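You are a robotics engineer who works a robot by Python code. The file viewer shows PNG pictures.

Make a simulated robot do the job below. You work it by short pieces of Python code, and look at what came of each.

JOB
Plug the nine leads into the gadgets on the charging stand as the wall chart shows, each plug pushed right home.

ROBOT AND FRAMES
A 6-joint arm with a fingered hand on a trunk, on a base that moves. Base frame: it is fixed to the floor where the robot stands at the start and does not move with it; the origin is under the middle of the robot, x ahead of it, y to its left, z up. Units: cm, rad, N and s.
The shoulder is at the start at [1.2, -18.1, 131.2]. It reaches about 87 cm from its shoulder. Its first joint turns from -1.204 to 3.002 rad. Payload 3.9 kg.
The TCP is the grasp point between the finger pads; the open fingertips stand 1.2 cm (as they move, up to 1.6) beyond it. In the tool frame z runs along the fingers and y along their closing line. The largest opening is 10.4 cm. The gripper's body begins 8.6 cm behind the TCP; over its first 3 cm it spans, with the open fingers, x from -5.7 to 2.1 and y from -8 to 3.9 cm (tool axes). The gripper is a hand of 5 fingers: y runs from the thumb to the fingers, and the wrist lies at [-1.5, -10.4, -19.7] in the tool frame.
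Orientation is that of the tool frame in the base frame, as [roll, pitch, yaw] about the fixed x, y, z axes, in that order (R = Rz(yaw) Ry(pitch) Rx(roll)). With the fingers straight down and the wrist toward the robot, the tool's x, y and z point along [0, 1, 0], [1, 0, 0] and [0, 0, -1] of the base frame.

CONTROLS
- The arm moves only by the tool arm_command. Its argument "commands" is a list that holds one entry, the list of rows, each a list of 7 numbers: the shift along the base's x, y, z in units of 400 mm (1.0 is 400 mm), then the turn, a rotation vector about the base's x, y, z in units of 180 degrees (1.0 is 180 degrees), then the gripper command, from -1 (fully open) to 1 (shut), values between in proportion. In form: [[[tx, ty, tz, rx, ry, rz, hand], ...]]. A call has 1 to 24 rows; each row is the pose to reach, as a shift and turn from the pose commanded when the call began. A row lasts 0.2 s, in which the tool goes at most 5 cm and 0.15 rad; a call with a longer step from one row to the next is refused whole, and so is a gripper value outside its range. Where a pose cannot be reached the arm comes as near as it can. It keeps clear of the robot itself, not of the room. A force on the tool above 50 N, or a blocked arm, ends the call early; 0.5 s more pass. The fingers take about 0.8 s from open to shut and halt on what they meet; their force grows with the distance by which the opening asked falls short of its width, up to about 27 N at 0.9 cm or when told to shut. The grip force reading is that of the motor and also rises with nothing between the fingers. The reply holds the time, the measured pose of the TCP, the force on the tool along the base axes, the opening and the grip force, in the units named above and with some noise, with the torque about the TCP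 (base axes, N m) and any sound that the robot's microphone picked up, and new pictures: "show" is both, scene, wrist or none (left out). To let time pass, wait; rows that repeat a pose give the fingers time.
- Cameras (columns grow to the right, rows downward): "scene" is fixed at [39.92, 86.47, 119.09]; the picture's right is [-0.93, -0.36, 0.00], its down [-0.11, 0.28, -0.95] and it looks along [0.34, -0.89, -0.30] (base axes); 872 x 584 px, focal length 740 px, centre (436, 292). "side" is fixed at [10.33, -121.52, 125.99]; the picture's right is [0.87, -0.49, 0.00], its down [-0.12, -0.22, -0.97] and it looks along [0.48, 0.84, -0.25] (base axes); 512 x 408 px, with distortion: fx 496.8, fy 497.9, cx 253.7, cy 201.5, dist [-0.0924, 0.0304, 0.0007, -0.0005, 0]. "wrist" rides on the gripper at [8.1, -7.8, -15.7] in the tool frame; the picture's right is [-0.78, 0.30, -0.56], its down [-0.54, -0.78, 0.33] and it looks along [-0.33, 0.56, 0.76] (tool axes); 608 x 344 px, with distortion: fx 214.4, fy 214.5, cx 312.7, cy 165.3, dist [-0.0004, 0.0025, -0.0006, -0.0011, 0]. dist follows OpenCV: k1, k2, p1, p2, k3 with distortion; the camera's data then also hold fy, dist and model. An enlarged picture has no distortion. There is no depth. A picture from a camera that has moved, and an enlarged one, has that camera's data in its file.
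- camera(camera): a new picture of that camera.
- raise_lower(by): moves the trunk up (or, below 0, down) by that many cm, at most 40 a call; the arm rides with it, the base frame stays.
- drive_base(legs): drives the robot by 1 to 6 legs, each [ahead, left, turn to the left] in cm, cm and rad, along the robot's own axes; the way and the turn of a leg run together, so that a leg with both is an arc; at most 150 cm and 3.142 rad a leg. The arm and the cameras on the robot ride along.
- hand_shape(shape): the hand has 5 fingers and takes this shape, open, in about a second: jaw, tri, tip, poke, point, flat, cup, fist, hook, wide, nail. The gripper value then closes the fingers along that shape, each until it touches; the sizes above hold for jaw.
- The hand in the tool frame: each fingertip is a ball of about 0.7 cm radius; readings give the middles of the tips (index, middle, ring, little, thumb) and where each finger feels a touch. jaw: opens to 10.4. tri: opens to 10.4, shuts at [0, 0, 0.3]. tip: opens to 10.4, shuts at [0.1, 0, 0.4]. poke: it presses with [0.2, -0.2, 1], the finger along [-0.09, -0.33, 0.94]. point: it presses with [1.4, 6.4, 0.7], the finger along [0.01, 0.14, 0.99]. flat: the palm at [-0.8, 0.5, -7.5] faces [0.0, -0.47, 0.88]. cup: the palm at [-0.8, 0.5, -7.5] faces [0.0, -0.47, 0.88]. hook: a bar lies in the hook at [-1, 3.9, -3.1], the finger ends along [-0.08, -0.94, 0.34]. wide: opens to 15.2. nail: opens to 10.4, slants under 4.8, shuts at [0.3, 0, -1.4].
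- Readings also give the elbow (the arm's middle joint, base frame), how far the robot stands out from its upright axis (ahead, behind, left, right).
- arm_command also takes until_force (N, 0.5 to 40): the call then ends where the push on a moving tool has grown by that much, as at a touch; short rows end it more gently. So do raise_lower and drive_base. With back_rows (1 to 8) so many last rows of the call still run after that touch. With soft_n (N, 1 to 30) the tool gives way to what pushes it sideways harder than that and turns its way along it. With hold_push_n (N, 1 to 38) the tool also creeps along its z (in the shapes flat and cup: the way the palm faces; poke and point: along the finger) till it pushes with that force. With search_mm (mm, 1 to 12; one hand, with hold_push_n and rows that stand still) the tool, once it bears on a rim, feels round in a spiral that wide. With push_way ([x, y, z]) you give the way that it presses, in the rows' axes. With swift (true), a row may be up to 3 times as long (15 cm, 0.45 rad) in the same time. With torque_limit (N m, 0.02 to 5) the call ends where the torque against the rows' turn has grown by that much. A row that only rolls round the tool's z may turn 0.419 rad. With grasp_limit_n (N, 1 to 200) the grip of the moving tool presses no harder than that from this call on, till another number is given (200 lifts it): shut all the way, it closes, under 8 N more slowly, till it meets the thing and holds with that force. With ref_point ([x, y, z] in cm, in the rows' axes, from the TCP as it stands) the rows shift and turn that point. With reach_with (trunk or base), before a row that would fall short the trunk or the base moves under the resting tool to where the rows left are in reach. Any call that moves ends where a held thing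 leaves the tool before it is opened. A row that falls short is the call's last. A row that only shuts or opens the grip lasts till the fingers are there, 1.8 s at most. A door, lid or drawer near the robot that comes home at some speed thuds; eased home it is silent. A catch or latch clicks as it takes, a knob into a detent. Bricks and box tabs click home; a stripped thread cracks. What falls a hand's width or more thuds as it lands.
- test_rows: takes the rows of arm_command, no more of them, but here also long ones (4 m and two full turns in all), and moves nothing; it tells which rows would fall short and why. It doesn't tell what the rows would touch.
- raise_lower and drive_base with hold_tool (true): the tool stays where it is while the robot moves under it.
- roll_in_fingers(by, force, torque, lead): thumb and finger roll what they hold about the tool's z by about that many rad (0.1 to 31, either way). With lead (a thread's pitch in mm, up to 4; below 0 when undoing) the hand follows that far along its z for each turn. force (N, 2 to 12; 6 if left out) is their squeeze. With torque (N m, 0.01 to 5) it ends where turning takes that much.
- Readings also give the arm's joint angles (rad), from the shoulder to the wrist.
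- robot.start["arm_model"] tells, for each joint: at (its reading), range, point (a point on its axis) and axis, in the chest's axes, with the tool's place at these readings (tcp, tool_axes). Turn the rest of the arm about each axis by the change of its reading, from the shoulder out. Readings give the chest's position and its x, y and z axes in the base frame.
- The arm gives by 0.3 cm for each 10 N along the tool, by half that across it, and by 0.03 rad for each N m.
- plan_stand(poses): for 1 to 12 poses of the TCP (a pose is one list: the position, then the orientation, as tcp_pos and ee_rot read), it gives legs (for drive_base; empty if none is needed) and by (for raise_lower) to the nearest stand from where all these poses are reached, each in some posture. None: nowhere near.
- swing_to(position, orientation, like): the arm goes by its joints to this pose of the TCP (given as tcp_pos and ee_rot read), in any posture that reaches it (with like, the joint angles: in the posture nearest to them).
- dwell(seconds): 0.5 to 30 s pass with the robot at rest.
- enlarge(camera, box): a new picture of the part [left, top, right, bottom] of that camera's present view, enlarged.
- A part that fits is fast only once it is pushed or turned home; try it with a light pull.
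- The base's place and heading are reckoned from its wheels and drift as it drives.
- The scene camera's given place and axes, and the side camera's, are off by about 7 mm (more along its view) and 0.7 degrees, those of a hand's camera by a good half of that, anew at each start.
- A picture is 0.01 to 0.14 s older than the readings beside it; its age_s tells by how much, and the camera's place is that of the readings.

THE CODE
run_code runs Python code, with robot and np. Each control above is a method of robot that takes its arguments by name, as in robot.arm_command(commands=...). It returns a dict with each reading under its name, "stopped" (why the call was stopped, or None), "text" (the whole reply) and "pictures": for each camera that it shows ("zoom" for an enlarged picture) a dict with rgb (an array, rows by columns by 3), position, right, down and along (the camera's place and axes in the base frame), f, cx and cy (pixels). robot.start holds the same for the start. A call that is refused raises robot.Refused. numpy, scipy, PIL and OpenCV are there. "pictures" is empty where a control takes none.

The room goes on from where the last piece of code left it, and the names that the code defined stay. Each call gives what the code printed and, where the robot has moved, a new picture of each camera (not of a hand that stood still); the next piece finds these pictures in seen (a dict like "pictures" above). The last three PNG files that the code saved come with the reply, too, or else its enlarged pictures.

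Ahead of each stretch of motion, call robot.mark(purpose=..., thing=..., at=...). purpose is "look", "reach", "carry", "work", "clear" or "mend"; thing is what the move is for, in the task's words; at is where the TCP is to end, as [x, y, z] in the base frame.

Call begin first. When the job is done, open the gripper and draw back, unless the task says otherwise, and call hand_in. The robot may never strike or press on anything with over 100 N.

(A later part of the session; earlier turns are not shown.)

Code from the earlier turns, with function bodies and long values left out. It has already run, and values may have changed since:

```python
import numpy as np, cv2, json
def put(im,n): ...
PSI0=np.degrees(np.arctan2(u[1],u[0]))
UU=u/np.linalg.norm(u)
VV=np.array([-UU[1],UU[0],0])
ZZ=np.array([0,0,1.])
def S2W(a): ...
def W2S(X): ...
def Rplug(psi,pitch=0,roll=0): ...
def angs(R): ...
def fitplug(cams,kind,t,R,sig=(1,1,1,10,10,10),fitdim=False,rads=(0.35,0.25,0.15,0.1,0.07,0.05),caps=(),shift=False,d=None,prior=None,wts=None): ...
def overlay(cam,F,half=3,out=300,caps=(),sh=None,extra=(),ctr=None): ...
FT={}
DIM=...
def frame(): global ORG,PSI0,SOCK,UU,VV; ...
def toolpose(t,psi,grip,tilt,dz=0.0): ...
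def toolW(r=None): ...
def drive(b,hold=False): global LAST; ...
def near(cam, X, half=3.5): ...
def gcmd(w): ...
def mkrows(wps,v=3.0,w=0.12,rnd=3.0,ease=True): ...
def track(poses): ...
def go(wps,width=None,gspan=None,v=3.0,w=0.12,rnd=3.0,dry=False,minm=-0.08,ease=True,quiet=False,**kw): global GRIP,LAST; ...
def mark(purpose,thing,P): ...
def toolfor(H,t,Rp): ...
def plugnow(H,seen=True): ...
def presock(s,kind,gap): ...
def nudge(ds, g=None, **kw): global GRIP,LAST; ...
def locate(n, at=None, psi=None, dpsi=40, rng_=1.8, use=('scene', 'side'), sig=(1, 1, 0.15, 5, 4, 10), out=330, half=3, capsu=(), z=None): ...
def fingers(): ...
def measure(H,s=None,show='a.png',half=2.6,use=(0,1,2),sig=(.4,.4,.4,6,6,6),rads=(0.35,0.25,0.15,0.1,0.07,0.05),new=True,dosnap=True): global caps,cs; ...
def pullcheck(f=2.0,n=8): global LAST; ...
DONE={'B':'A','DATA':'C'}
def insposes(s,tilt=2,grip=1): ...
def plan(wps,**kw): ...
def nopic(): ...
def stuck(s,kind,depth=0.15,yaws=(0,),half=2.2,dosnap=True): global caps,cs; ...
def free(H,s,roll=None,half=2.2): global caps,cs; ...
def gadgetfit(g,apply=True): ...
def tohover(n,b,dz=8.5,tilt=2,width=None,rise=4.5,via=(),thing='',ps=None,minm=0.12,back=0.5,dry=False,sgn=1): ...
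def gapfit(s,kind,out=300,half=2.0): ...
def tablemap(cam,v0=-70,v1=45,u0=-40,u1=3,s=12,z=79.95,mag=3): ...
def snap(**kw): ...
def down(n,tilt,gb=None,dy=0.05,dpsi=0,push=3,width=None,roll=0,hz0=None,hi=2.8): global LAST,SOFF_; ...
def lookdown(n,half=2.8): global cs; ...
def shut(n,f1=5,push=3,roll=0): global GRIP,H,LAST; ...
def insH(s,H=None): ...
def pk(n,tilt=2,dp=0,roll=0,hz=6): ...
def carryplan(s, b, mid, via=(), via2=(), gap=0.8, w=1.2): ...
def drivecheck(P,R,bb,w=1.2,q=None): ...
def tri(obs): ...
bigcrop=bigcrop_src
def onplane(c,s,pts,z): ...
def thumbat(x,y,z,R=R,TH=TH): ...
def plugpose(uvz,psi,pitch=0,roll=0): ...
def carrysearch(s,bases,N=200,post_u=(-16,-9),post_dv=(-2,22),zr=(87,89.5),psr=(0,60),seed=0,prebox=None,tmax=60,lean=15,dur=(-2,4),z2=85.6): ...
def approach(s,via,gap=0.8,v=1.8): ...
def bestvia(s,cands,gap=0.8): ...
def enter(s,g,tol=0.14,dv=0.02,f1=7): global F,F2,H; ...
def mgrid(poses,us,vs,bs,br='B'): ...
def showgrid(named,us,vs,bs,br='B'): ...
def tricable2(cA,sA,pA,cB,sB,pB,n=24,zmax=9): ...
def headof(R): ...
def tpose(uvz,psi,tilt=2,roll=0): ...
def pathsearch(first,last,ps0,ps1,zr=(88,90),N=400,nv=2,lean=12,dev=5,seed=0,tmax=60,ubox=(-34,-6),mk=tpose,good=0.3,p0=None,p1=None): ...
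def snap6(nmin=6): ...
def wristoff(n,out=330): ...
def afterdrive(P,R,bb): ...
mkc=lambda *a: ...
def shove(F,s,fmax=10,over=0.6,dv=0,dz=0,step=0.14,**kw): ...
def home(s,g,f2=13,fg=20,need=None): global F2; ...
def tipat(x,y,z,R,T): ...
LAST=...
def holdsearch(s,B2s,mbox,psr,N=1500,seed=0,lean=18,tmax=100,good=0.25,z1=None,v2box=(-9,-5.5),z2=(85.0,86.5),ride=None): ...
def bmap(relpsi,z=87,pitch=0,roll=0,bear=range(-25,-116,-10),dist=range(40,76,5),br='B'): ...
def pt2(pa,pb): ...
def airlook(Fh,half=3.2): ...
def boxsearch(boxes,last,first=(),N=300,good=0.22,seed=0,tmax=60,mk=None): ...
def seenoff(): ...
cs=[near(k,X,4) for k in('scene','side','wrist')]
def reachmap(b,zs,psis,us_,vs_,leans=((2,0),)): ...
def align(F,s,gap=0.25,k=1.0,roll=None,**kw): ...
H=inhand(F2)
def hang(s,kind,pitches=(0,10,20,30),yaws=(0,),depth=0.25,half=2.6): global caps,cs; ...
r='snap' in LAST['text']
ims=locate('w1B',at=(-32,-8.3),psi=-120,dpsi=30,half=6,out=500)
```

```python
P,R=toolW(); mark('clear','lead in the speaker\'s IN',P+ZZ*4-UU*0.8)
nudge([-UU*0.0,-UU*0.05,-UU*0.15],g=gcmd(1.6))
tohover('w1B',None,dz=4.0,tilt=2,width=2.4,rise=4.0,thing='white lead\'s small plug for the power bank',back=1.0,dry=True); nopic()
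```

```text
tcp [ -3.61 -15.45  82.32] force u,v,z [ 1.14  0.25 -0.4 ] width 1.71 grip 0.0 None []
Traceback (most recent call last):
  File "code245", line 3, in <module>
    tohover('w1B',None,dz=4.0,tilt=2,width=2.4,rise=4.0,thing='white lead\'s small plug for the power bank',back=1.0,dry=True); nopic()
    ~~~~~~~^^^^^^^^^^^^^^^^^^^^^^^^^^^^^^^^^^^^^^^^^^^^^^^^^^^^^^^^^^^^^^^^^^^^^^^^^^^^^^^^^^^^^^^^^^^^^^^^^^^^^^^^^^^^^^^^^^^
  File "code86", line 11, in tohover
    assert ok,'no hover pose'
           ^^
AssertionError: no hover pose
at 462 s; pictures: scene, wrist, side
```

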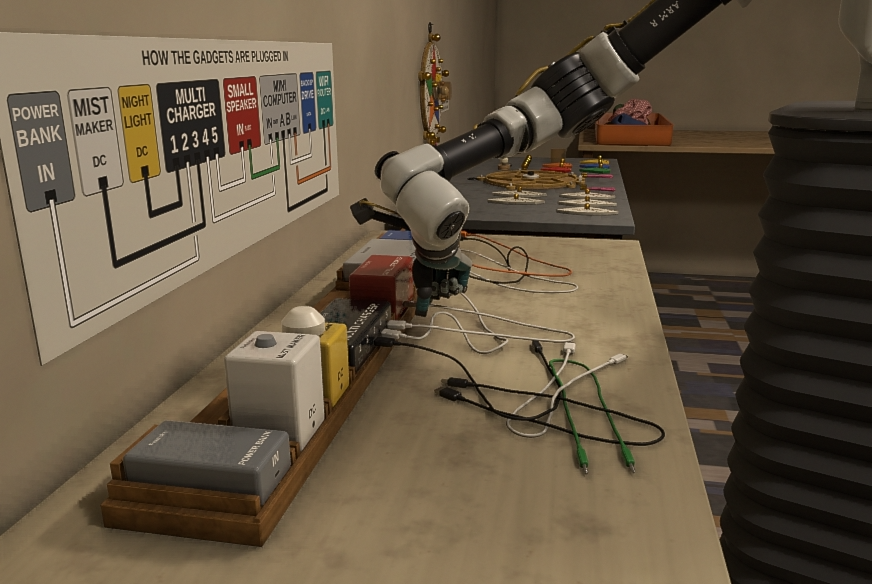

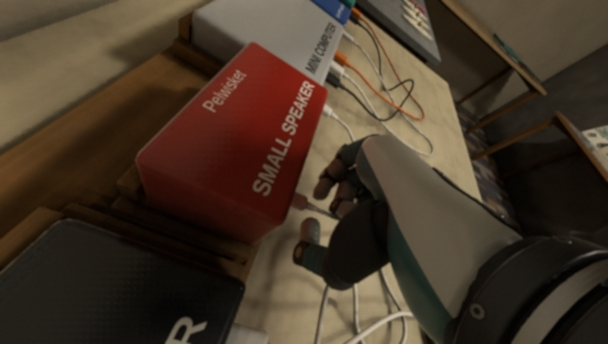

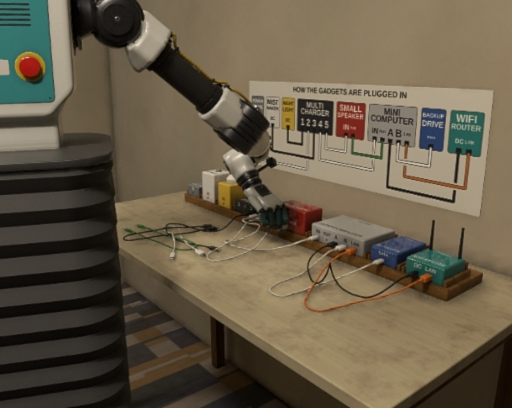

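```python
snap(); P0_,R0_=toolW(); F_=FT['w1B']; psi=angs(F_['R'])[0]
Ph,Rh=toolpose(F_['t'],psi,1,2,4.0)
first=[(P0_+ZZ*3.5-UU*1.0-VV*0.8,R0_)]
ms,qs=track(mkrows(first+[(Ph,Rh)],2.0,0.12,2.5)); print(ms.round(2)); print(qs[ms.argmin()])
w=pathsearch(first,[(Ph,Rh)],0,-126,zr=(85.3,87),N=300,nv=1,lean=10,dev=6,tmax=40,good=0.1)
m,ac,hc=plan(w,w=2.4); nopic()
```

```text
landmarks 10 err mrad [0.1  0.25] base [-66.29 -14.4 ] 68.9 n [-0.01  0.09 -0.03] [-0.01  0.02  0.  ]
[0.11 0.15 0.11 0.06 0.03 0.01 0.   0.01 0.02 0.05 0.08 0.13 0.2  0.27 0.36 0.46 0.56 0.68 0.65 0.6  0.56 0.54]
[-0.02  0.9   0.    1.2  -2.4   2.   -0.09]
margin 0.1 [([-18.0, -12.2, 85.3], -44.0, 0.0, 7.0)]
   rows 23 margin 0.1 at 4 arm clear 11.5 hand clear (1.0, 24, [0.2, -2.0, -1.5]) at 0 end q [-0.61  0.91  1.64 -1.5   0.97  1.46]
at 462 s; pictures: z.png
```

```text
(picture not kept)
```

```python
mark('reach','white lead\'s small plug for the power bank',toolpose(F_['t'],psi,1,2,0.0)[0])
go(w,width=2.4,gspan=(0.8,2.5),v=2.5,rnd=2.5,quiet=True); assert not LAST['stopped']
snap(); wristoff('w1B')
ims=gapfit('spIN','C')+gapfit('c5','A'); ims2=gapfit('c4','A')+gapfit('c3','A'); put(np.vstack([np.hstack(ims),np.hstack(ims2)]),'b.png')
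```

```text
off target [-0.1  -0.02 -0.1 ] [ 0.23 -0.06 -0.28]
few landmarks []
  wrist sees w1B off [0.01 0.12 0.  ] 0.6 [0.96]
spIN shoulder [-0.01 -0.02 -0.  ] [1.36 0.66 1.64] [0.96, 0.78]
c5 shoulder [-0.06  0.03  0.03] [0.58 0.02 0.08] [0.84, 0.82]
c4 shoulder [-0.17  0.08 -0.01] [-3.73  3.38  5.3 ] [0.73, 0.77]
c3 shoulder [-0.03  0.2   0.04] [-1.53  2.56  0.48] [0.96, 0.66]
at 468 s; pictures: scene, wrist, side, b.png
```

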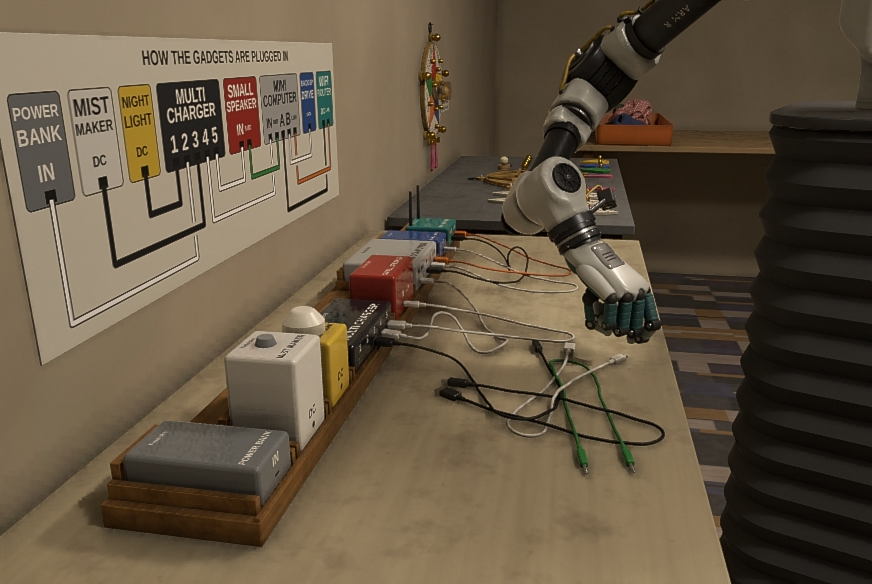

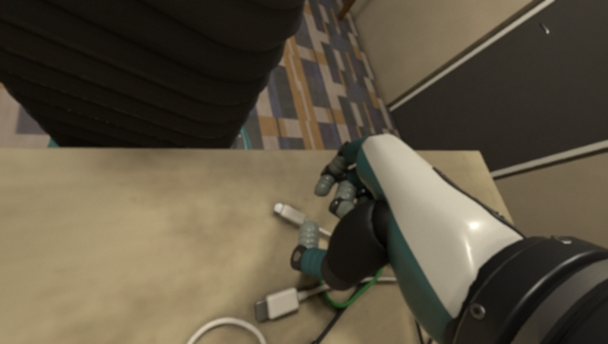

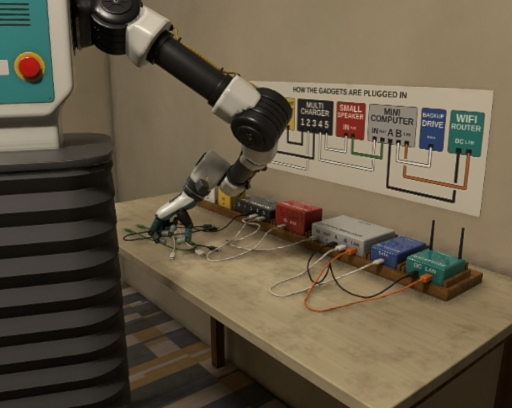

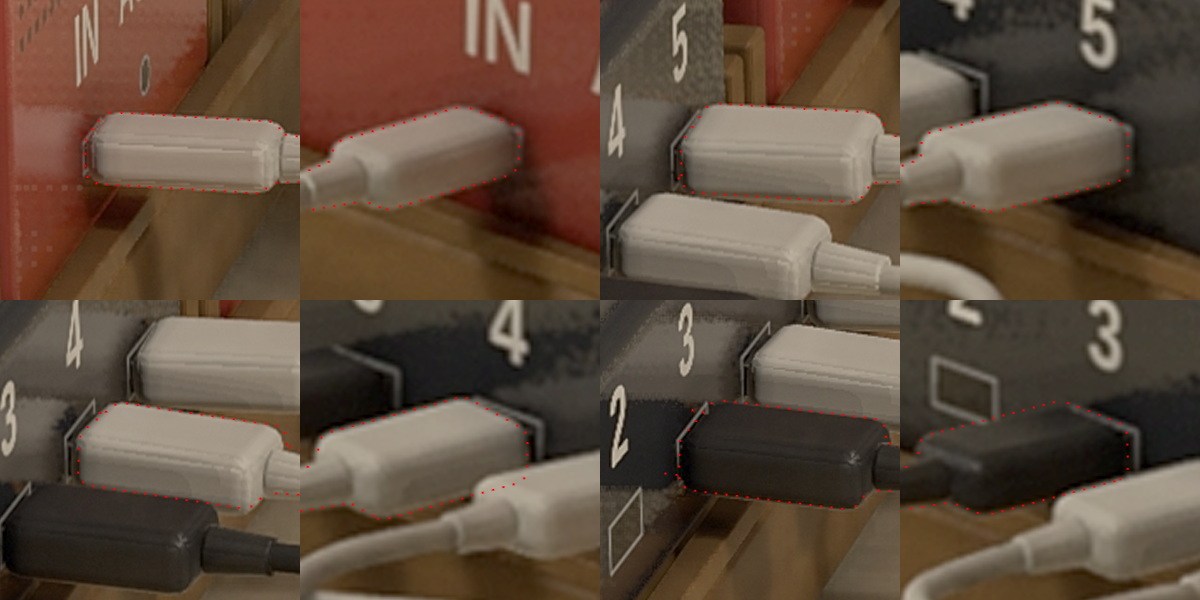

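```python
print(seenoff())
tz=down('w1B',2,gb=1.85,width=2.4,push=3)
lookdown('w1B')
```

```text
[ 0.05 -0.05  0.01]
   rows 4 margin 0.56 at 0 arm clear 10.7 hand clear (1.28, -1, [0.2, 4.2, -2.8]) at 3 end q [-0.52  0.78  1.51 -1.58  1.04  1.38]
   off target [ 0.08  0.03 -0.04] [-0.21  0.23  0.18]
   press [-1.1, 0.3, 2.9] tips over table [0.69 0.8 ] touch [[0.51, 1.49, -0.8], None, None, None, None] width 2.45
few landmarks []
   tips along, across, over table [-1.92 -1.99  0.65 -1.89  1.93  0.77]
at 470 s; pictures: scene, wrist, side, a.png
```

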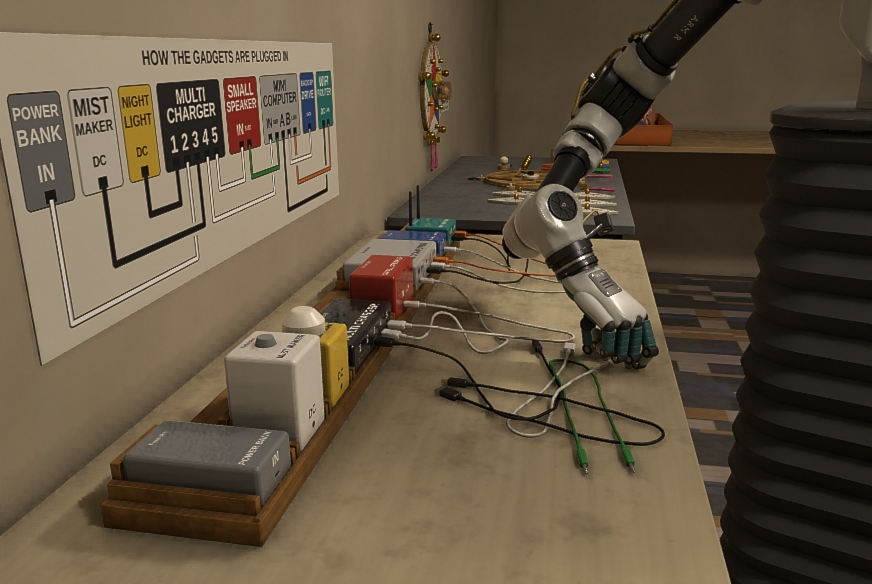

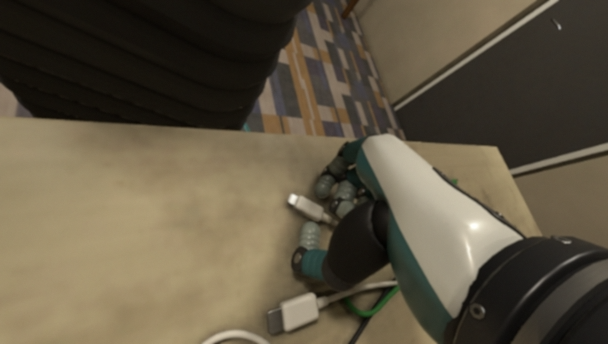

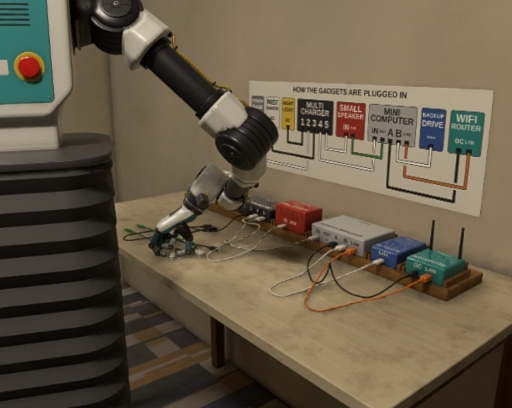

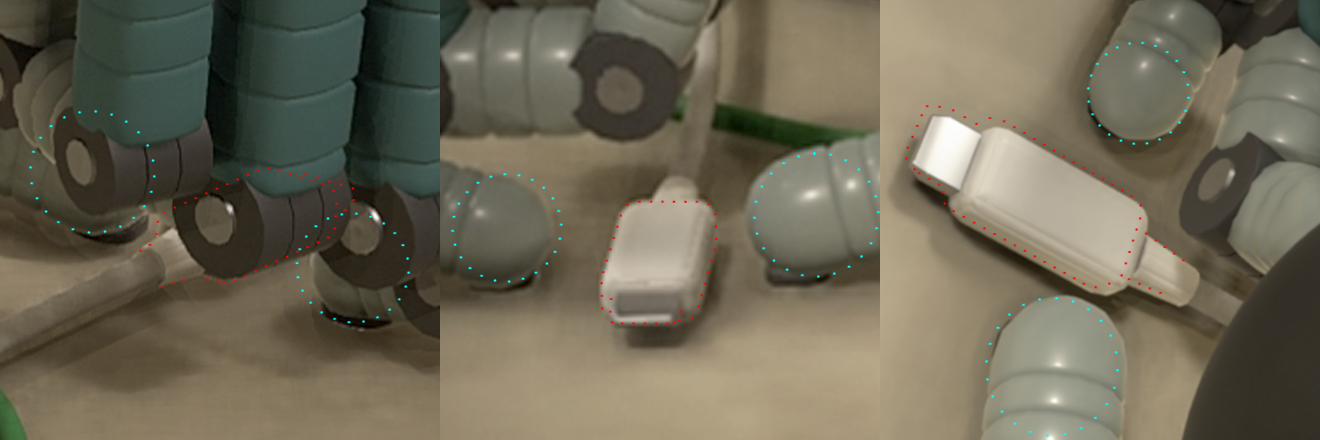

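```python
shut('w1B',5,3); print(LAST['finger_force'])
mark('carry','white lead\'s small plug to the power bank',toolfor(H,presock('bank','C',0.8),Rplug(PSI0))[0])
nudge([ZZ*0.5,ZZ*1.2,ZZ*2.0,ZZ*2.8],grasp_limit_n=11)
F,H=measure(H)
print(LAST['finger_force'],LAST['fingertips'][0],LAST['fingertips'][4])
```

```text
shut: width 0.99 tips [ 0.23  1.08 -1.5 ] [ 0.35 -1.34 -1.56] over table [0.71 0.77] touch [[0.33, 0.67, -1.14], None, None, None, [0.28, -0.64, -1.49]] in hand [ 2.1  -0.09 -1.13]
4.9
tcp [-31.35  -7.33  81.65] force u,v,z [ 0.71 -0.7   0.4 ] width 0.76 grip 10.7 None ['touch: [[0.19, 0.54, -1.35], -, -, -, [0.35, -0.66, -1.52]]']
few landmarks []
plug [-32.5   -8.93  83.05] yaw,pitch,roll [-128.02    1.28    5.55] q [0.59, 0.65, 0.71] | in hand [ 2.02 -0.03 -1.27] moved [-0.08  0.06 -0.14] [ 6.5  -2.3  -2.11]
10.7 [0.31, 1.02, -1.41] [0.35, -1.34, -1.56]
at 473 s; pictures: scene, wrist, side, a.png
```

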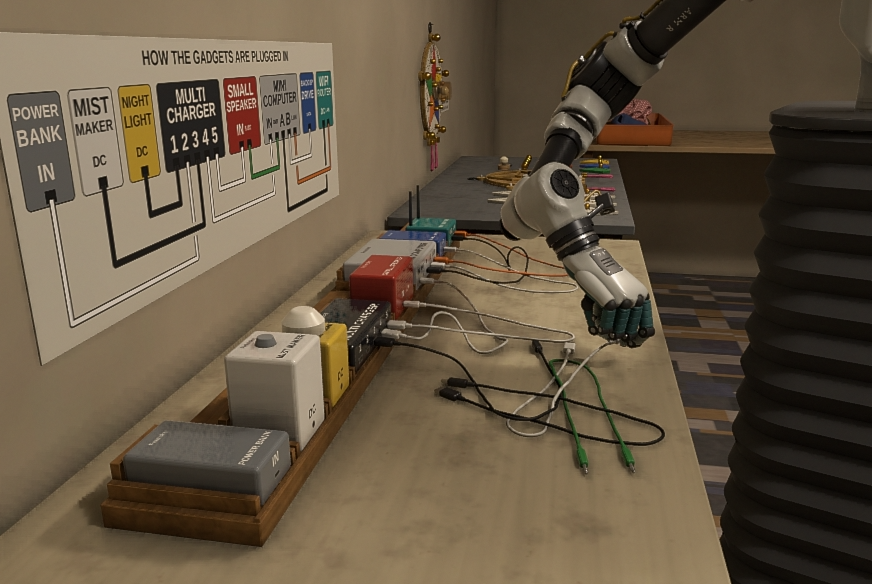

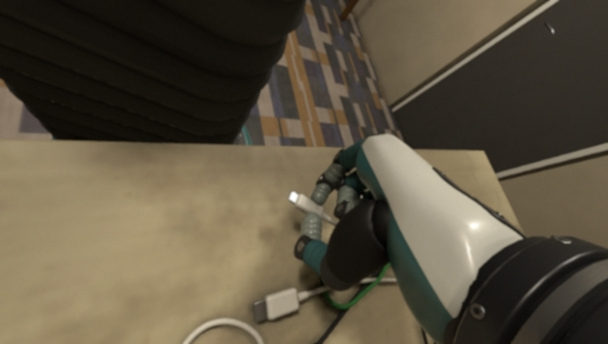

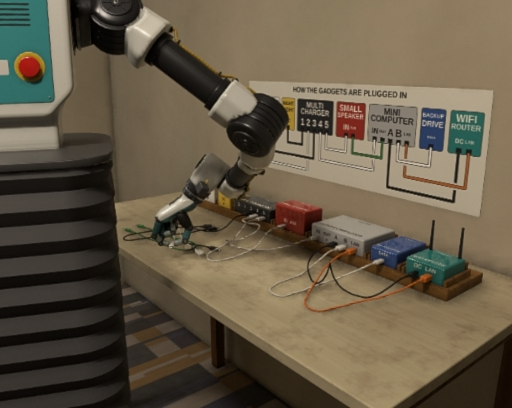

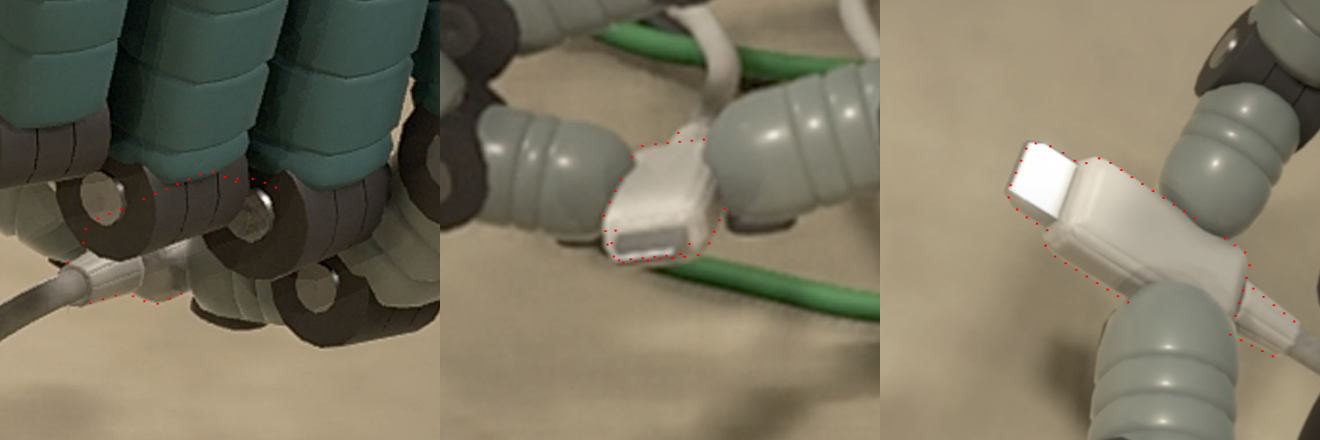

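```python
Gs=showgrid({'bank':insH('bank')},(-63,-65,-67,-69),range(15,40,2),(77,82,86,92))
bases=[k for k,m in Gs['bank'].items() if m>0.2]; print(len(bases))
res=carrysearch('bank',bases,N=1500,post_u=(-24,-10),post_dv=(-8,8),zr=(87,91),psr=(-90,-10),prebox=(-30,-10,-17,0),tmax=70,lean=10)
nopic()
```

```text
v          15    17    19    21    23    25    27    29    31    33    35    37    39
-63  77 bank      .     .     .     .  0.03     .     .     .     .     .     .     .     .
-63  82 bank      .     .  0.06  0.08  0.11     .     .     .     .     .     .     .     .
-63  86 bank   0.04  0.09  0.11  0.15  0.20     .     .     .     .     .     .     .     .
-63  92 bank   0.15  0.19  0.24  0.30  0.35     .     .     .     .     .     .     .     .
-65  77 bank      .     .     .     .     .  0.05     .     .     .     .     .     .     .
-65  82 bank      .     .  0.00  0.09  0.14  0.17     .     .     .     .     .     .     .
-65  86 bank      .  0.06  0.14  0.17  0.21  0.26     .     .     .     .     .     .     .
-65  92 bank   0.15  0.21  0.25  0.30  0.36  0.41     .     .     .     .     .     .     .
-67  77 bank      .     .     .     .     .     .  0.06  0.14     .     .     .     .     .
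-67  82 bank      .     .     .  0.01  0.10  0.18  0.23  0.28     .     .     .     .     .
-67  86 bank      .     .  0.06  0.16  0.23  0.27  0.32  0.38     .     .     .     .     .
-67  92 bank      .  0.07  0.16  0.24  0.29  0.34  0.38  0.39     .     .     .     .     .
-69  77 bank      .     .     .     .     .     .     .  0.06  0.14  0.21  0.29     .     .
-69  82 bank      .     .     .     .     .  0.09  0.18  0.26  0.32  0.35  0.37     .     .
-69  86 bank      .     .     .     .  0.11  0.18  0.24  0.28  0.32  0.35  0.37     .     .
-69  92 bank      .     .     .  0.06  0.14  0.20  0.25  0.29  0.32  0.23  0.09     .     .
36
0.24 (np.float64(-65.0), np.float64(23.0), np.float64(92.0)) mid [-23.4  38.8  89. ] -73 via [-24.5 -11.6  87.8] [-109.    1.   -4.] pre [-21.8 -16.1  89. ] -96
0.21 (np.float64(-65.0), np.float64(23.0), np.float64(92.0)) mid [-19.7  40.   89.2] -76 via [-27.2 -12.   88. ] [-123.    5.    9.] pre [-17.9 -16.5  89.2] -99
0.19 (np.float64(-63.0), np.float64(21.0), np.float64(92.0)) mid [-18.8  37.2  87. ] -87 via [-27.7 -12.8  85.8] [-124.    3.    1.] pre [-19.2 -16.8  87. ] -110
0.2 (np.float64(-67.0), np.float64(23.0), np.float64(92.0)) mid [-22.5  39.6  88.3] -83 via [-30.1 -10.8  87.1] [-125.    4.  -10.] pre [-18.8 -16.5  88.3] -106
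0.19 (np.float64(-65.0), np.float64(23.0), np.float64(92.0)) mid [-23.9  40.4  89.3] -66 via [-27.4 -11.3  88.1] [-109.    2.    6.] pre [-21.7 -14.5  89.3] -89
0.18 (np.float64(-63.0), np.float64(21.0), np.float64(92.0)) mid [-21.9  35.8  88.1] -51 via [-27.2 -11.4  86.9] [-114.   -6.   -9.] pre [-22.7 -16.9  88.1] -74
151 tried
at 473 s; pictures: z.png
```

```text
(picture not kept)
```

```python
bases=[(-64,20,92),(-64.5,21,92),(-65,22,92),(-64,19,95),(-65,23,88)]
res=carrysearch('bank',bases,N=3000,post_u=(-24,-16),post_dv=(-4.5,0),zr=(87.5,90),psr=(-80,-40),prebox=(-30,-10,-18,0),tmax=70,lean=12,seed=3)
r_=res[0]; w1,w2,bb=carryplan('bank',r_[1],r_[2],r_[3],r_[4],w=0.8); drivecheck(*w1[-1],bb,0.8); print(r_[4]); nopic()
```

```text
0.23 (-64, 19, 95) mid [-23.8  34.7  87.6] -66 via [-24.5 -13.   86.4] [-106.    4.   -2.] pre [-23.3 -17.9  87.6] -92
0.23 (-64, 19, 95) mid [-23.   35.6  88.6] -69 via [-29.8 -12.5  87.4] [-121.   -1.   -3.] pre [-22.2 -17.5  88.6] -95
0.22 (-64, 19, 95) mid [-23.9  35.6  89.7] -71 via [-29.3 -11.2  88.5] [-119.    0.   -6.] pre [-23.  -17.1  89.7] -97
0.22 (-64, 19, 95) mid [-23.6  35.9  88.7] -71 via [-27.  -10.4  87.5] [-116.   -2.    2.] pre [-22.6 -17.   88.7] -97
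0.22 (-65, 22, 92) mid [-22.7  36.2  89. ] -62 via [-30.1 -10.9  87.8] [-116.   -1.   -3.] pre [-21.8 -17.9  89. ] -86
0.22 (-64, 19, 95) mid [-22.7  36.3  89.1] -76 via [-27.1 -10.2  87.9] [-125.    6.   -1.] pre [-21.6 -16.9  89.1] -102
975 tried
before the drive the plug is at [-23.27 -17.95  87.64]
   rows 9 margin 0.5 at 8 arm clear 9.0 hand clear (4.34, -1, [0.2, 3.4, -2.8]) at 0 end q [-0.65  1.16  1.42 -1.25  1.37  0.73]
whole margin 0.23 at 14 of 22 end 0.33 [-0.22  1.06  0.84 -2.26  1.67 -0.59]
   drive clear (8.75, -1, [-24.8, 36.4, 86.4]) | mid [-23.0, 10.5, 86.4] end [-24.8, 36.4, 86.4]
[((-8.18847135653954, np.float64(33.28588334969539), 85.6), -8.738013755419418)]
at 473 s; pictures: z.png
```

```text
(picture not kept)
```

```python
r_=res[2]; w1,w2,bb=carryplan('bank',r_[1],r_[2],r_[3],r_[4],w=0.8)
go(w1,v=2.0,w=0.11,quiet=True); assert not LAST['stopped']
drive(bb); print(LAST['gripper_width'],LAST['finger_force'])
F,H=measure(H,show='b.png')
put(np.vstack([tablemap('scene',-25,45,-38,3,13),tablemap('side',-25,45,-38,3,13)]),'a.png')
```

```text
before the drive the plug is at [-23.01 -17.07  89.73]
   rows 10 margin 0.2 at 9 arm clear 12.2 hand clear (4.68, -1, [0.2, 3.4, -2.8]) at 0 end q [-0.81  1.32  1.48 -1.01  1.21  0.74]
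whole margin 0.22 at 15 of 23 end 0.33 [-0.22  1.06  0.84 -2.26  1.67 -0.59]
   off target [-0.09  0.1  -0.08] [-0.15 -0.   -0.13]
{'clock': 479.0, 'stopped': None, 'tcp_pos': [51.35, 36.41, 88.8], 'ft_force': [-1.1, 0.4, -0.2], 'moment': [-0.02, 0.0, -0.01], 'gripper_width': 0.66, 'finger_force': 10.8, 'joint angles': [-0.827, 1.335, 0.0, 1.499, -1.002, 1.189, 0.744]} tips [0.41, 0.94, -1.4] [0.26, -1.28, -1.54]
    ['touch: [[0.2, 0.39, -1.23], -, -, -, [0.28, -0.78, -1.57]]']
base [-63.73  19.16] 94.1
0.66 10.8
few landmarks []
plug [-23.57  35.16  89.6 ] yaw,pitch,roll [-71.31   0.6   -0.87] q [0.24, 0.62, 0.92] | in hand [ 2.01 -0.07 -1.25] moved [-0.01 -0.04  0.02] [-0.86 -0.55  0.42]
at 479 s; pictures: scene, wrist, side, b.png, a.png
```

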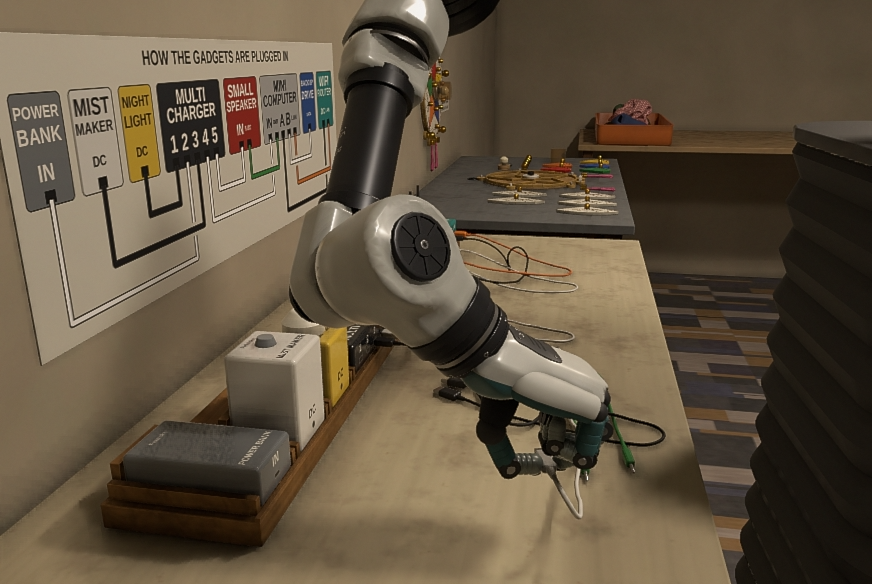

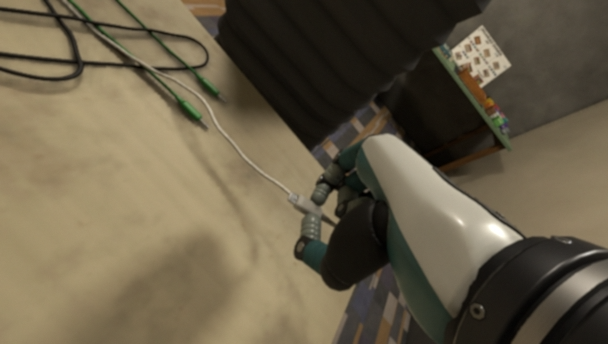

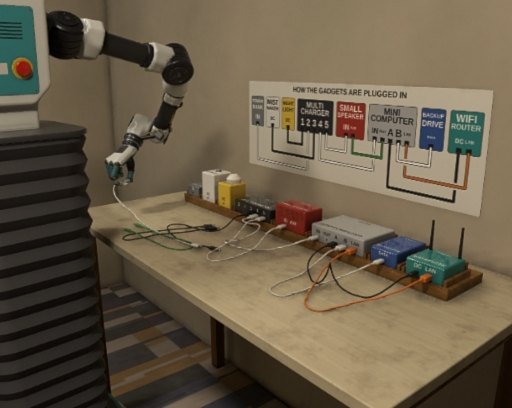

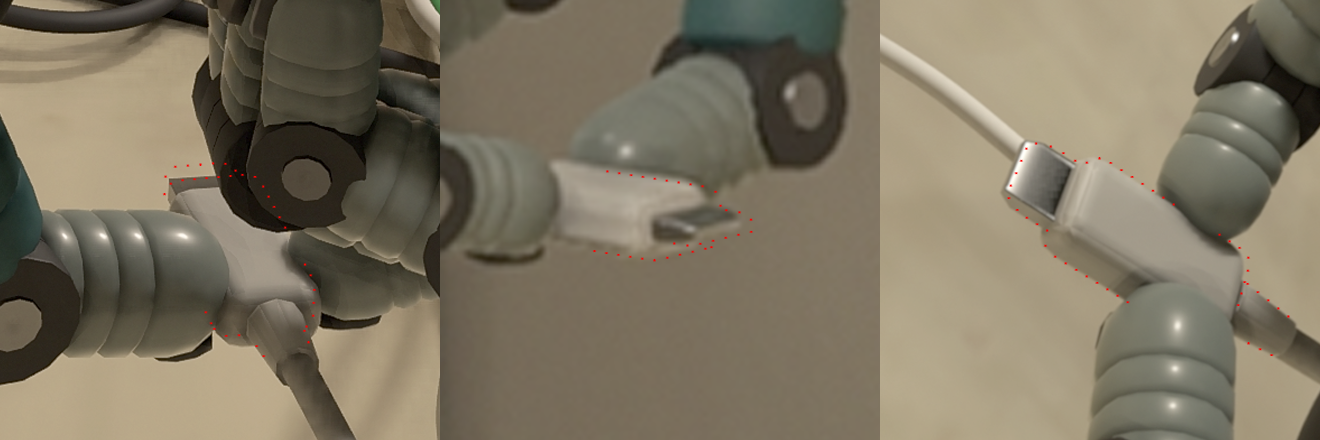

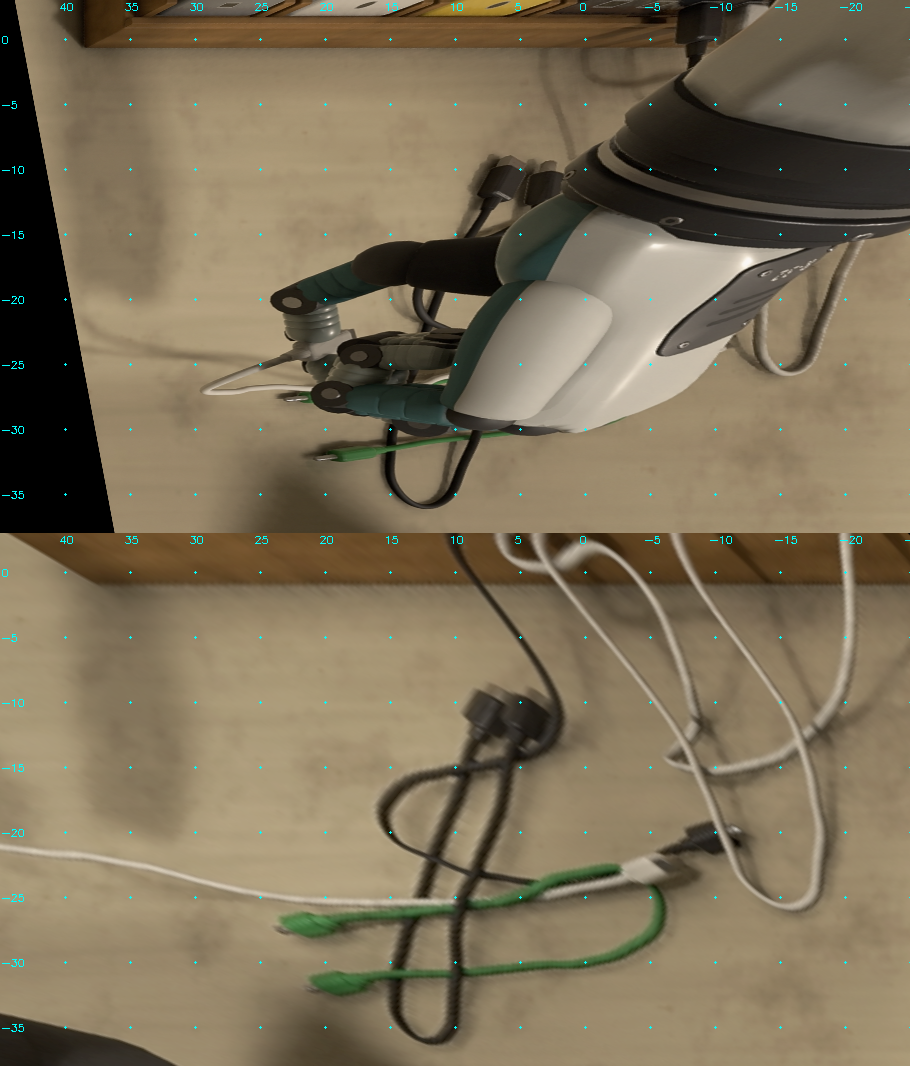

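```python
F0=plugnow(H); cs2=[near(k,F0['t'],3.8) for k in('scene','side')]
Ff=fitplug(cs2,'C',F0['t'],F0['R'],sig=np.array((.6,.6,.3,1,1,2)),caps=fingers(),shift=0.015,rads=(0.35,0.25,0.15,0.1,0.07,0.05))
print(W2S(Ff['t'])-W2S(F0['t']),Ff['q'],seenoff()); 
X=S2W([-23.5,-1,80.3]); c,s_,im=bigcrop('side',X,11,800)
put(np.hstack([np.vstack([overlay(c,Ff,2.6,400) for c in cs2]),im]),'a.png')
```

```text
[-0.08  0.29  0.02] [0.74, 0.56] [-0.1  -0.08 -0.07]
at 479 s; pictures: a.png
```

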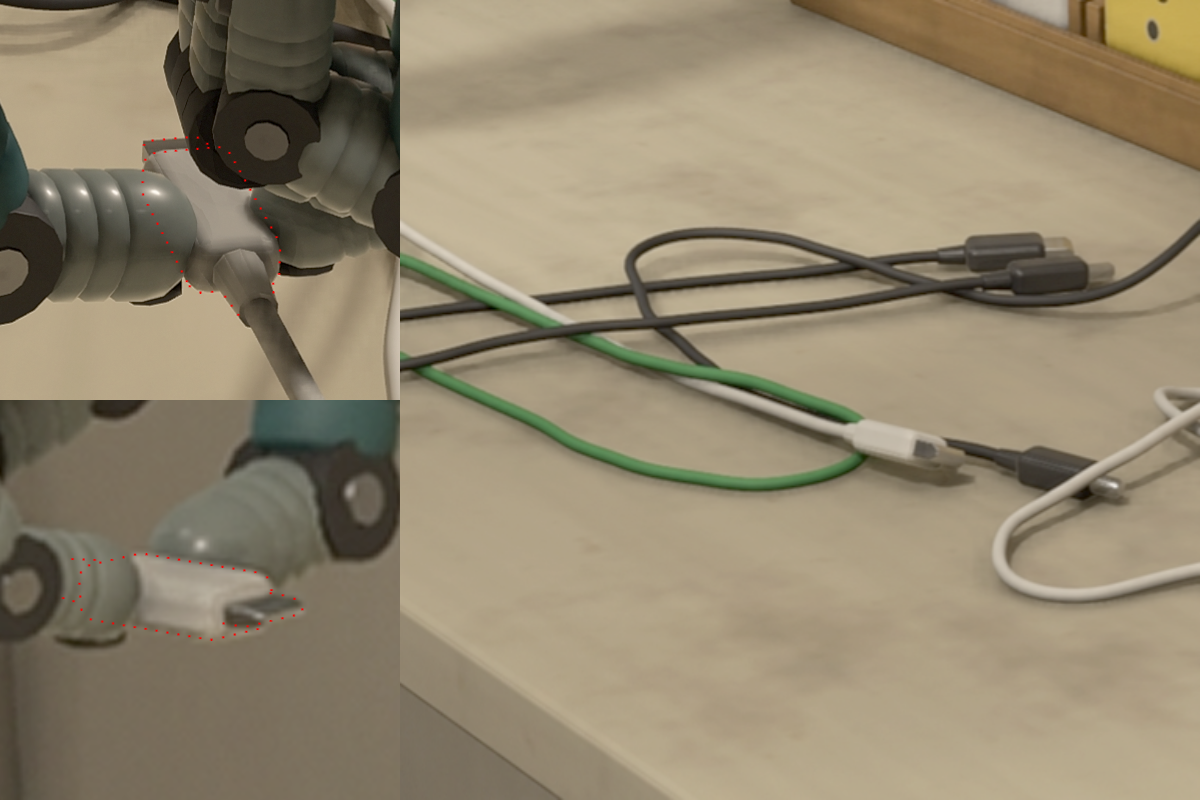

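```python
gadgetfit('bank')
via=bestvia('bank',[[((-15,35,87.5),-38),((-6,33,85),-8)],[((-15,34,87.5),-45),((-6,32.8,85),-10)],[((-15,35,87.5),-30),((-6,33,85),-5)]],gap=1.1)
approach('bank',via,gap=1.1,v=2.2)
gadgetfit('bank'); F,H=free(H,'bank'); print(LAST['finger_force'])
```

```text
bank shift [-0.  0.] deg -0.0 seen [4, 2] res 0.7
0.22 [((-15, 35, 87.5), -38), ((-6, 33, 85), -8)]
0.24 [((-15, 34, 87.5), -45), ((-6, 32.8, 85), -10)]
0.22 [((-15, 35, 87.5), -30), ((-6, 33, 85), -5)]
   rows 14 margin 0.24 at 8 arm clear 13.5 hand clear (2.32, 0, [0.4, -3.4, -5.0]) at 13 end q [-0.28  1.07  0.96 -2.2   1.69 -0.5 ]
   off target [-0.21 -0.12 -0.07] [ 0.12  0.29 -0.12]
bank shift [0. 0.] deg -0.02 seen [2, 1] res 1.3
landmarks 5 err mrad [0.04 0.06] base [-63.87  19.15] 94.6 n [-0.02  0.01  0.03] [-0.02 -0.   -0.02]
TIP u,v,z [-1.22  0.49 -0.06] yaw,pitch,roll [-0.12 -1.64  0.81] q [0.48, 0.71, 0.97] | in hand [ 2.09 -0.07 -1.2 ] [-2.37 -1.99  5.12]
11.4
at 482 s; pictures: scene, wrist, side, a.png
```

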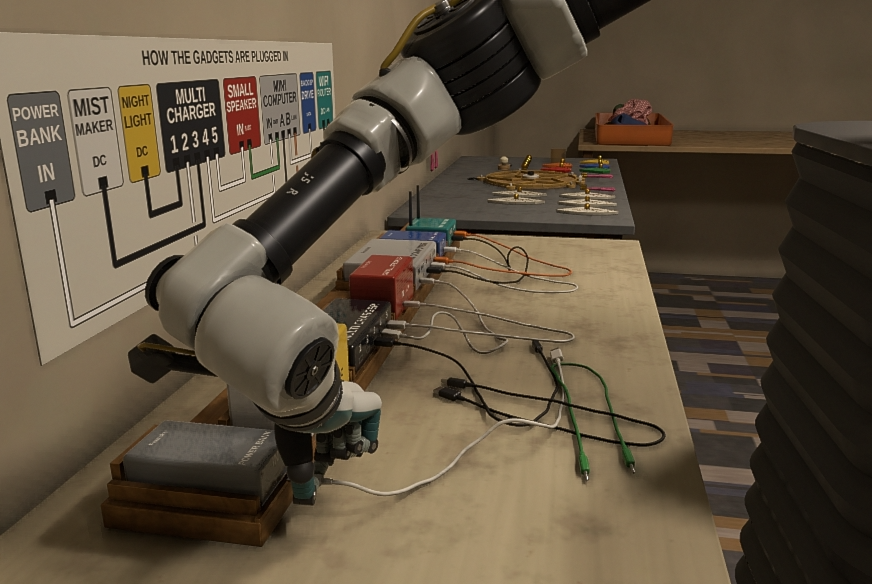

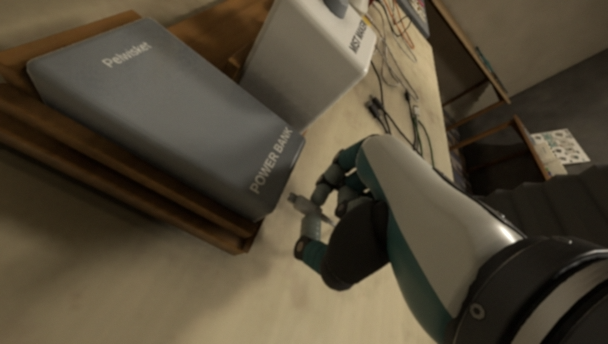

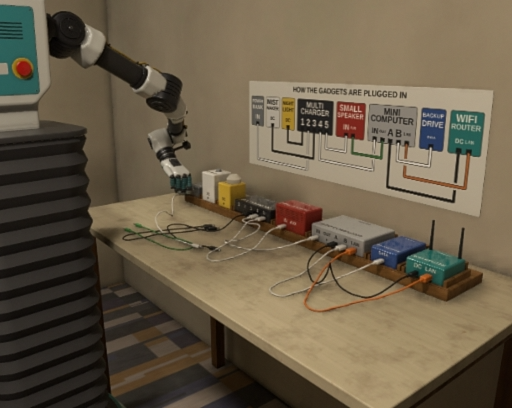

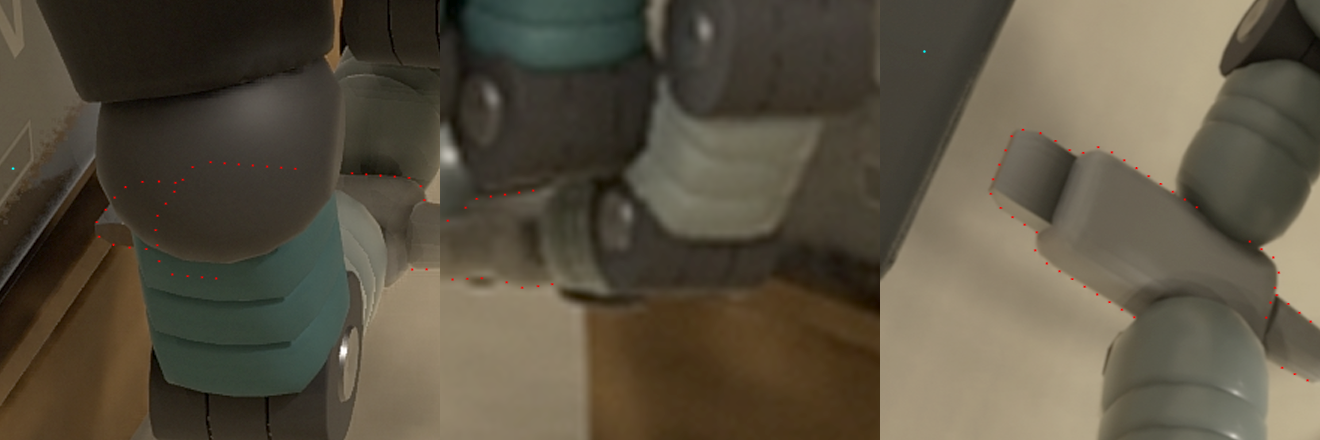

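```python
mark('work','white lead\'s small plug into the power bank',toolfor(H,SOCK['bank'],Rplug(PSI0))[0])
PITCH=0; align(F,'bank',0.3,k=0.9); F,H=free(H,'bank')
X=SOCK['bank']; put(np.hstack([overlay(c,F,1.2,600,ctr=X-UU*0.4,extra=[X[None]]) for c in (cs[0],cs[2])]),'b.png')
```

```text
off target [ 0.23  0.01 -0.07] [-0.13 -0.13 -0.2 ]
landmarks 5 err mrad [0.12 0.17] base [-63.87  19.22] 94.5 n [ 0.05 -0.03 -0.03] [-0.03 -0.05  0.08]
TIP u,v,z [-0.21 -0.11 -0.01] yaw,pitch,roll [0.65 0.68 2.7 ] q [0.58, 0.75, 0.99] | in hand [ 2.07 -0.07 -1.19] [-1.6  -0.93  7.98]
at 484 s; pictures: scene, wrist, side, a.png, b.png
```

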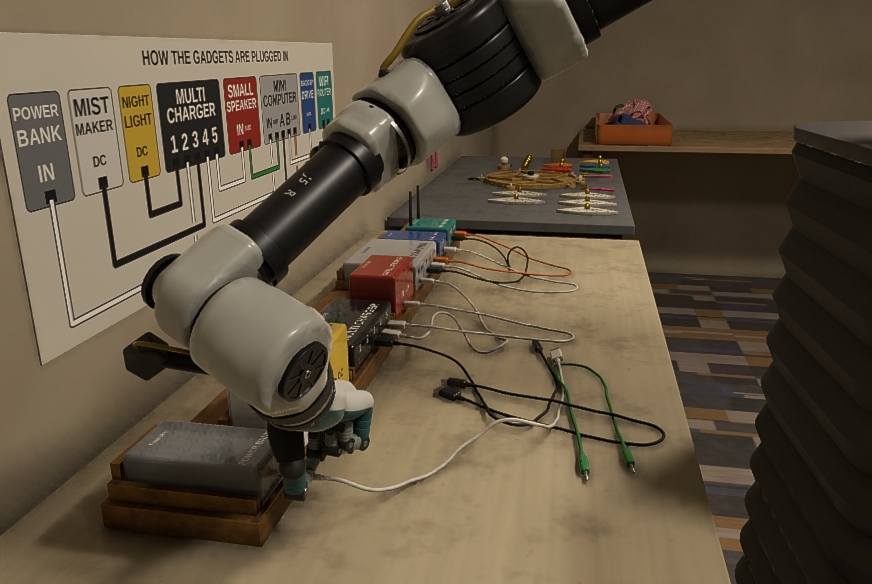

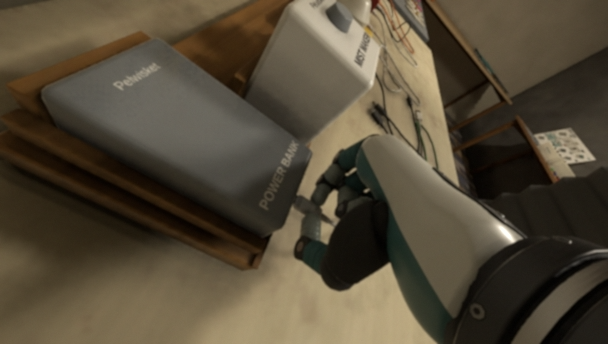

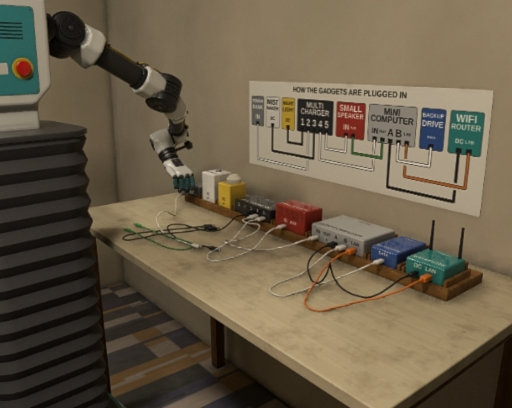

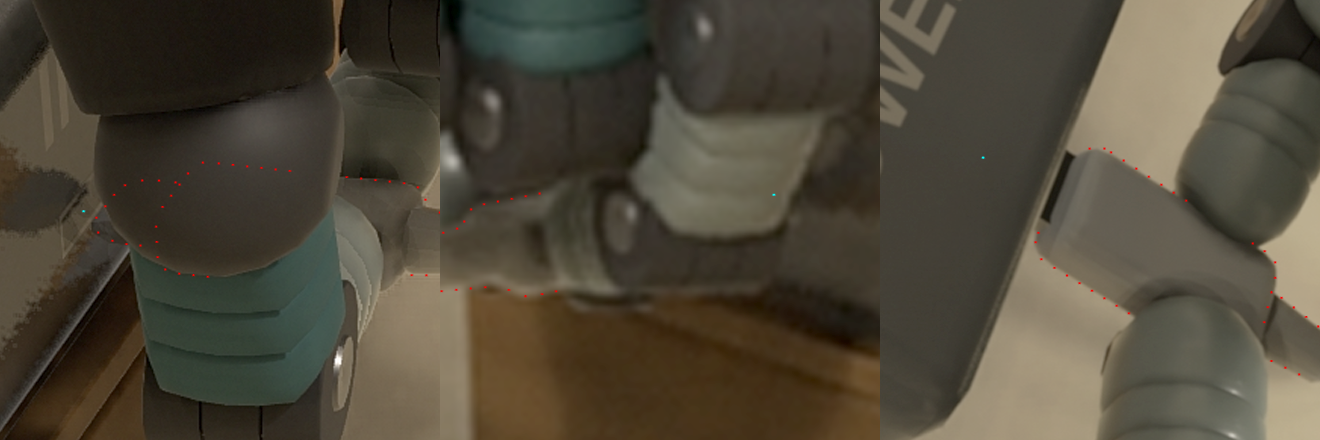

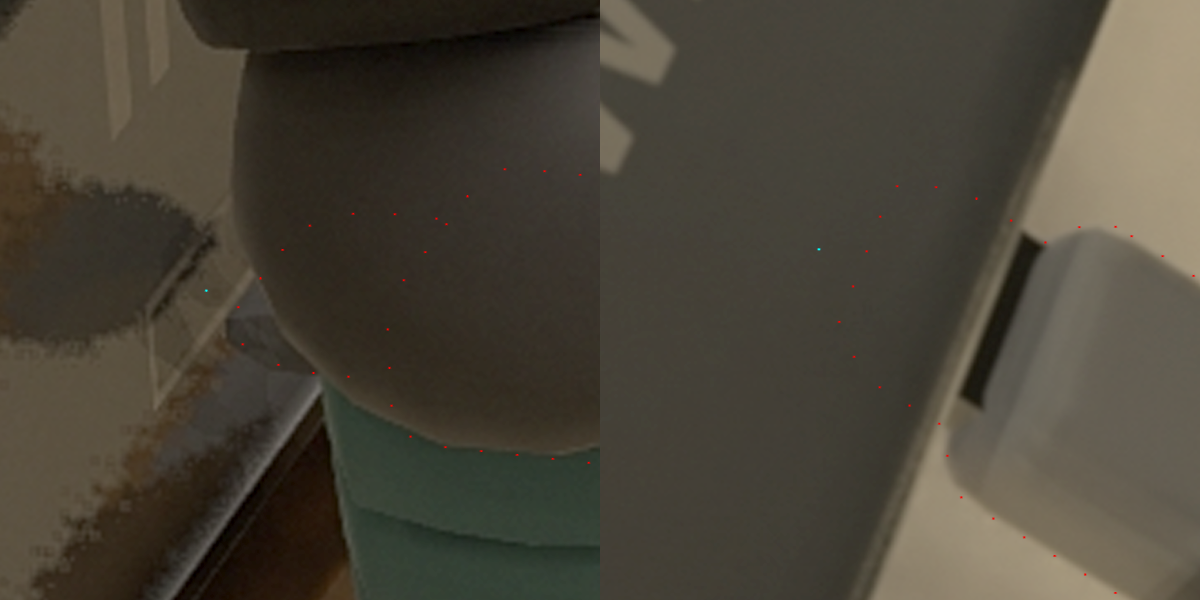

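```python
r=shove(F,'bank',fmax=7,over=0.3,dv=0.0); print('snap',r,LAST['fingertips'][0],LAST['fingertips'][4])
gadgetfit('bank'); F2=stuck('bank','C',yaws=(-4,0,4),depth=DIM['C'][3]-(0.1 if r else 0.4))
```

```text
tcp [-2.31 32.77 82.45] force u,v,z [-1.9   0.95 -0.1 ] width 0.73 grip 11.6 stopped in row 10: the force on the tool changed by as much as was asked; the commanded pose now lies on the row's line, as far along as the tool got ['touch: [[0.2, 0.36, -1.19], -, -, -, [0.18, -0.72, -1.45]]']
tool from home u,v,z [-0.24 -0.04  0.13]
snap False [0.41, 0.94, -1.4] [0.19, -1.3, -1.5]
bank shift [0.1  0.01] deg -0.03 seen [1, 0] res 1.0
landmarks 5 err mrad [0.08 0.14] base [-63.87  19.16] 94.6 n [-0.02 -0.05  0.02] [ 0.04  0.01 -0.01]
shoulder [-0.45  0.02  0.01] yaw,pitch,roll [3.4  1.35 4.13] [0.55, 0.88, 0.96] tip [0.24 0.06 0.03] in hand [ 1.94 -0.13 -1.22] tips [0.41, 0.94, -1.4] [0.19, -1.3, -1.5]
at 487 s; pictures: scene, wrist, side, a.png
```

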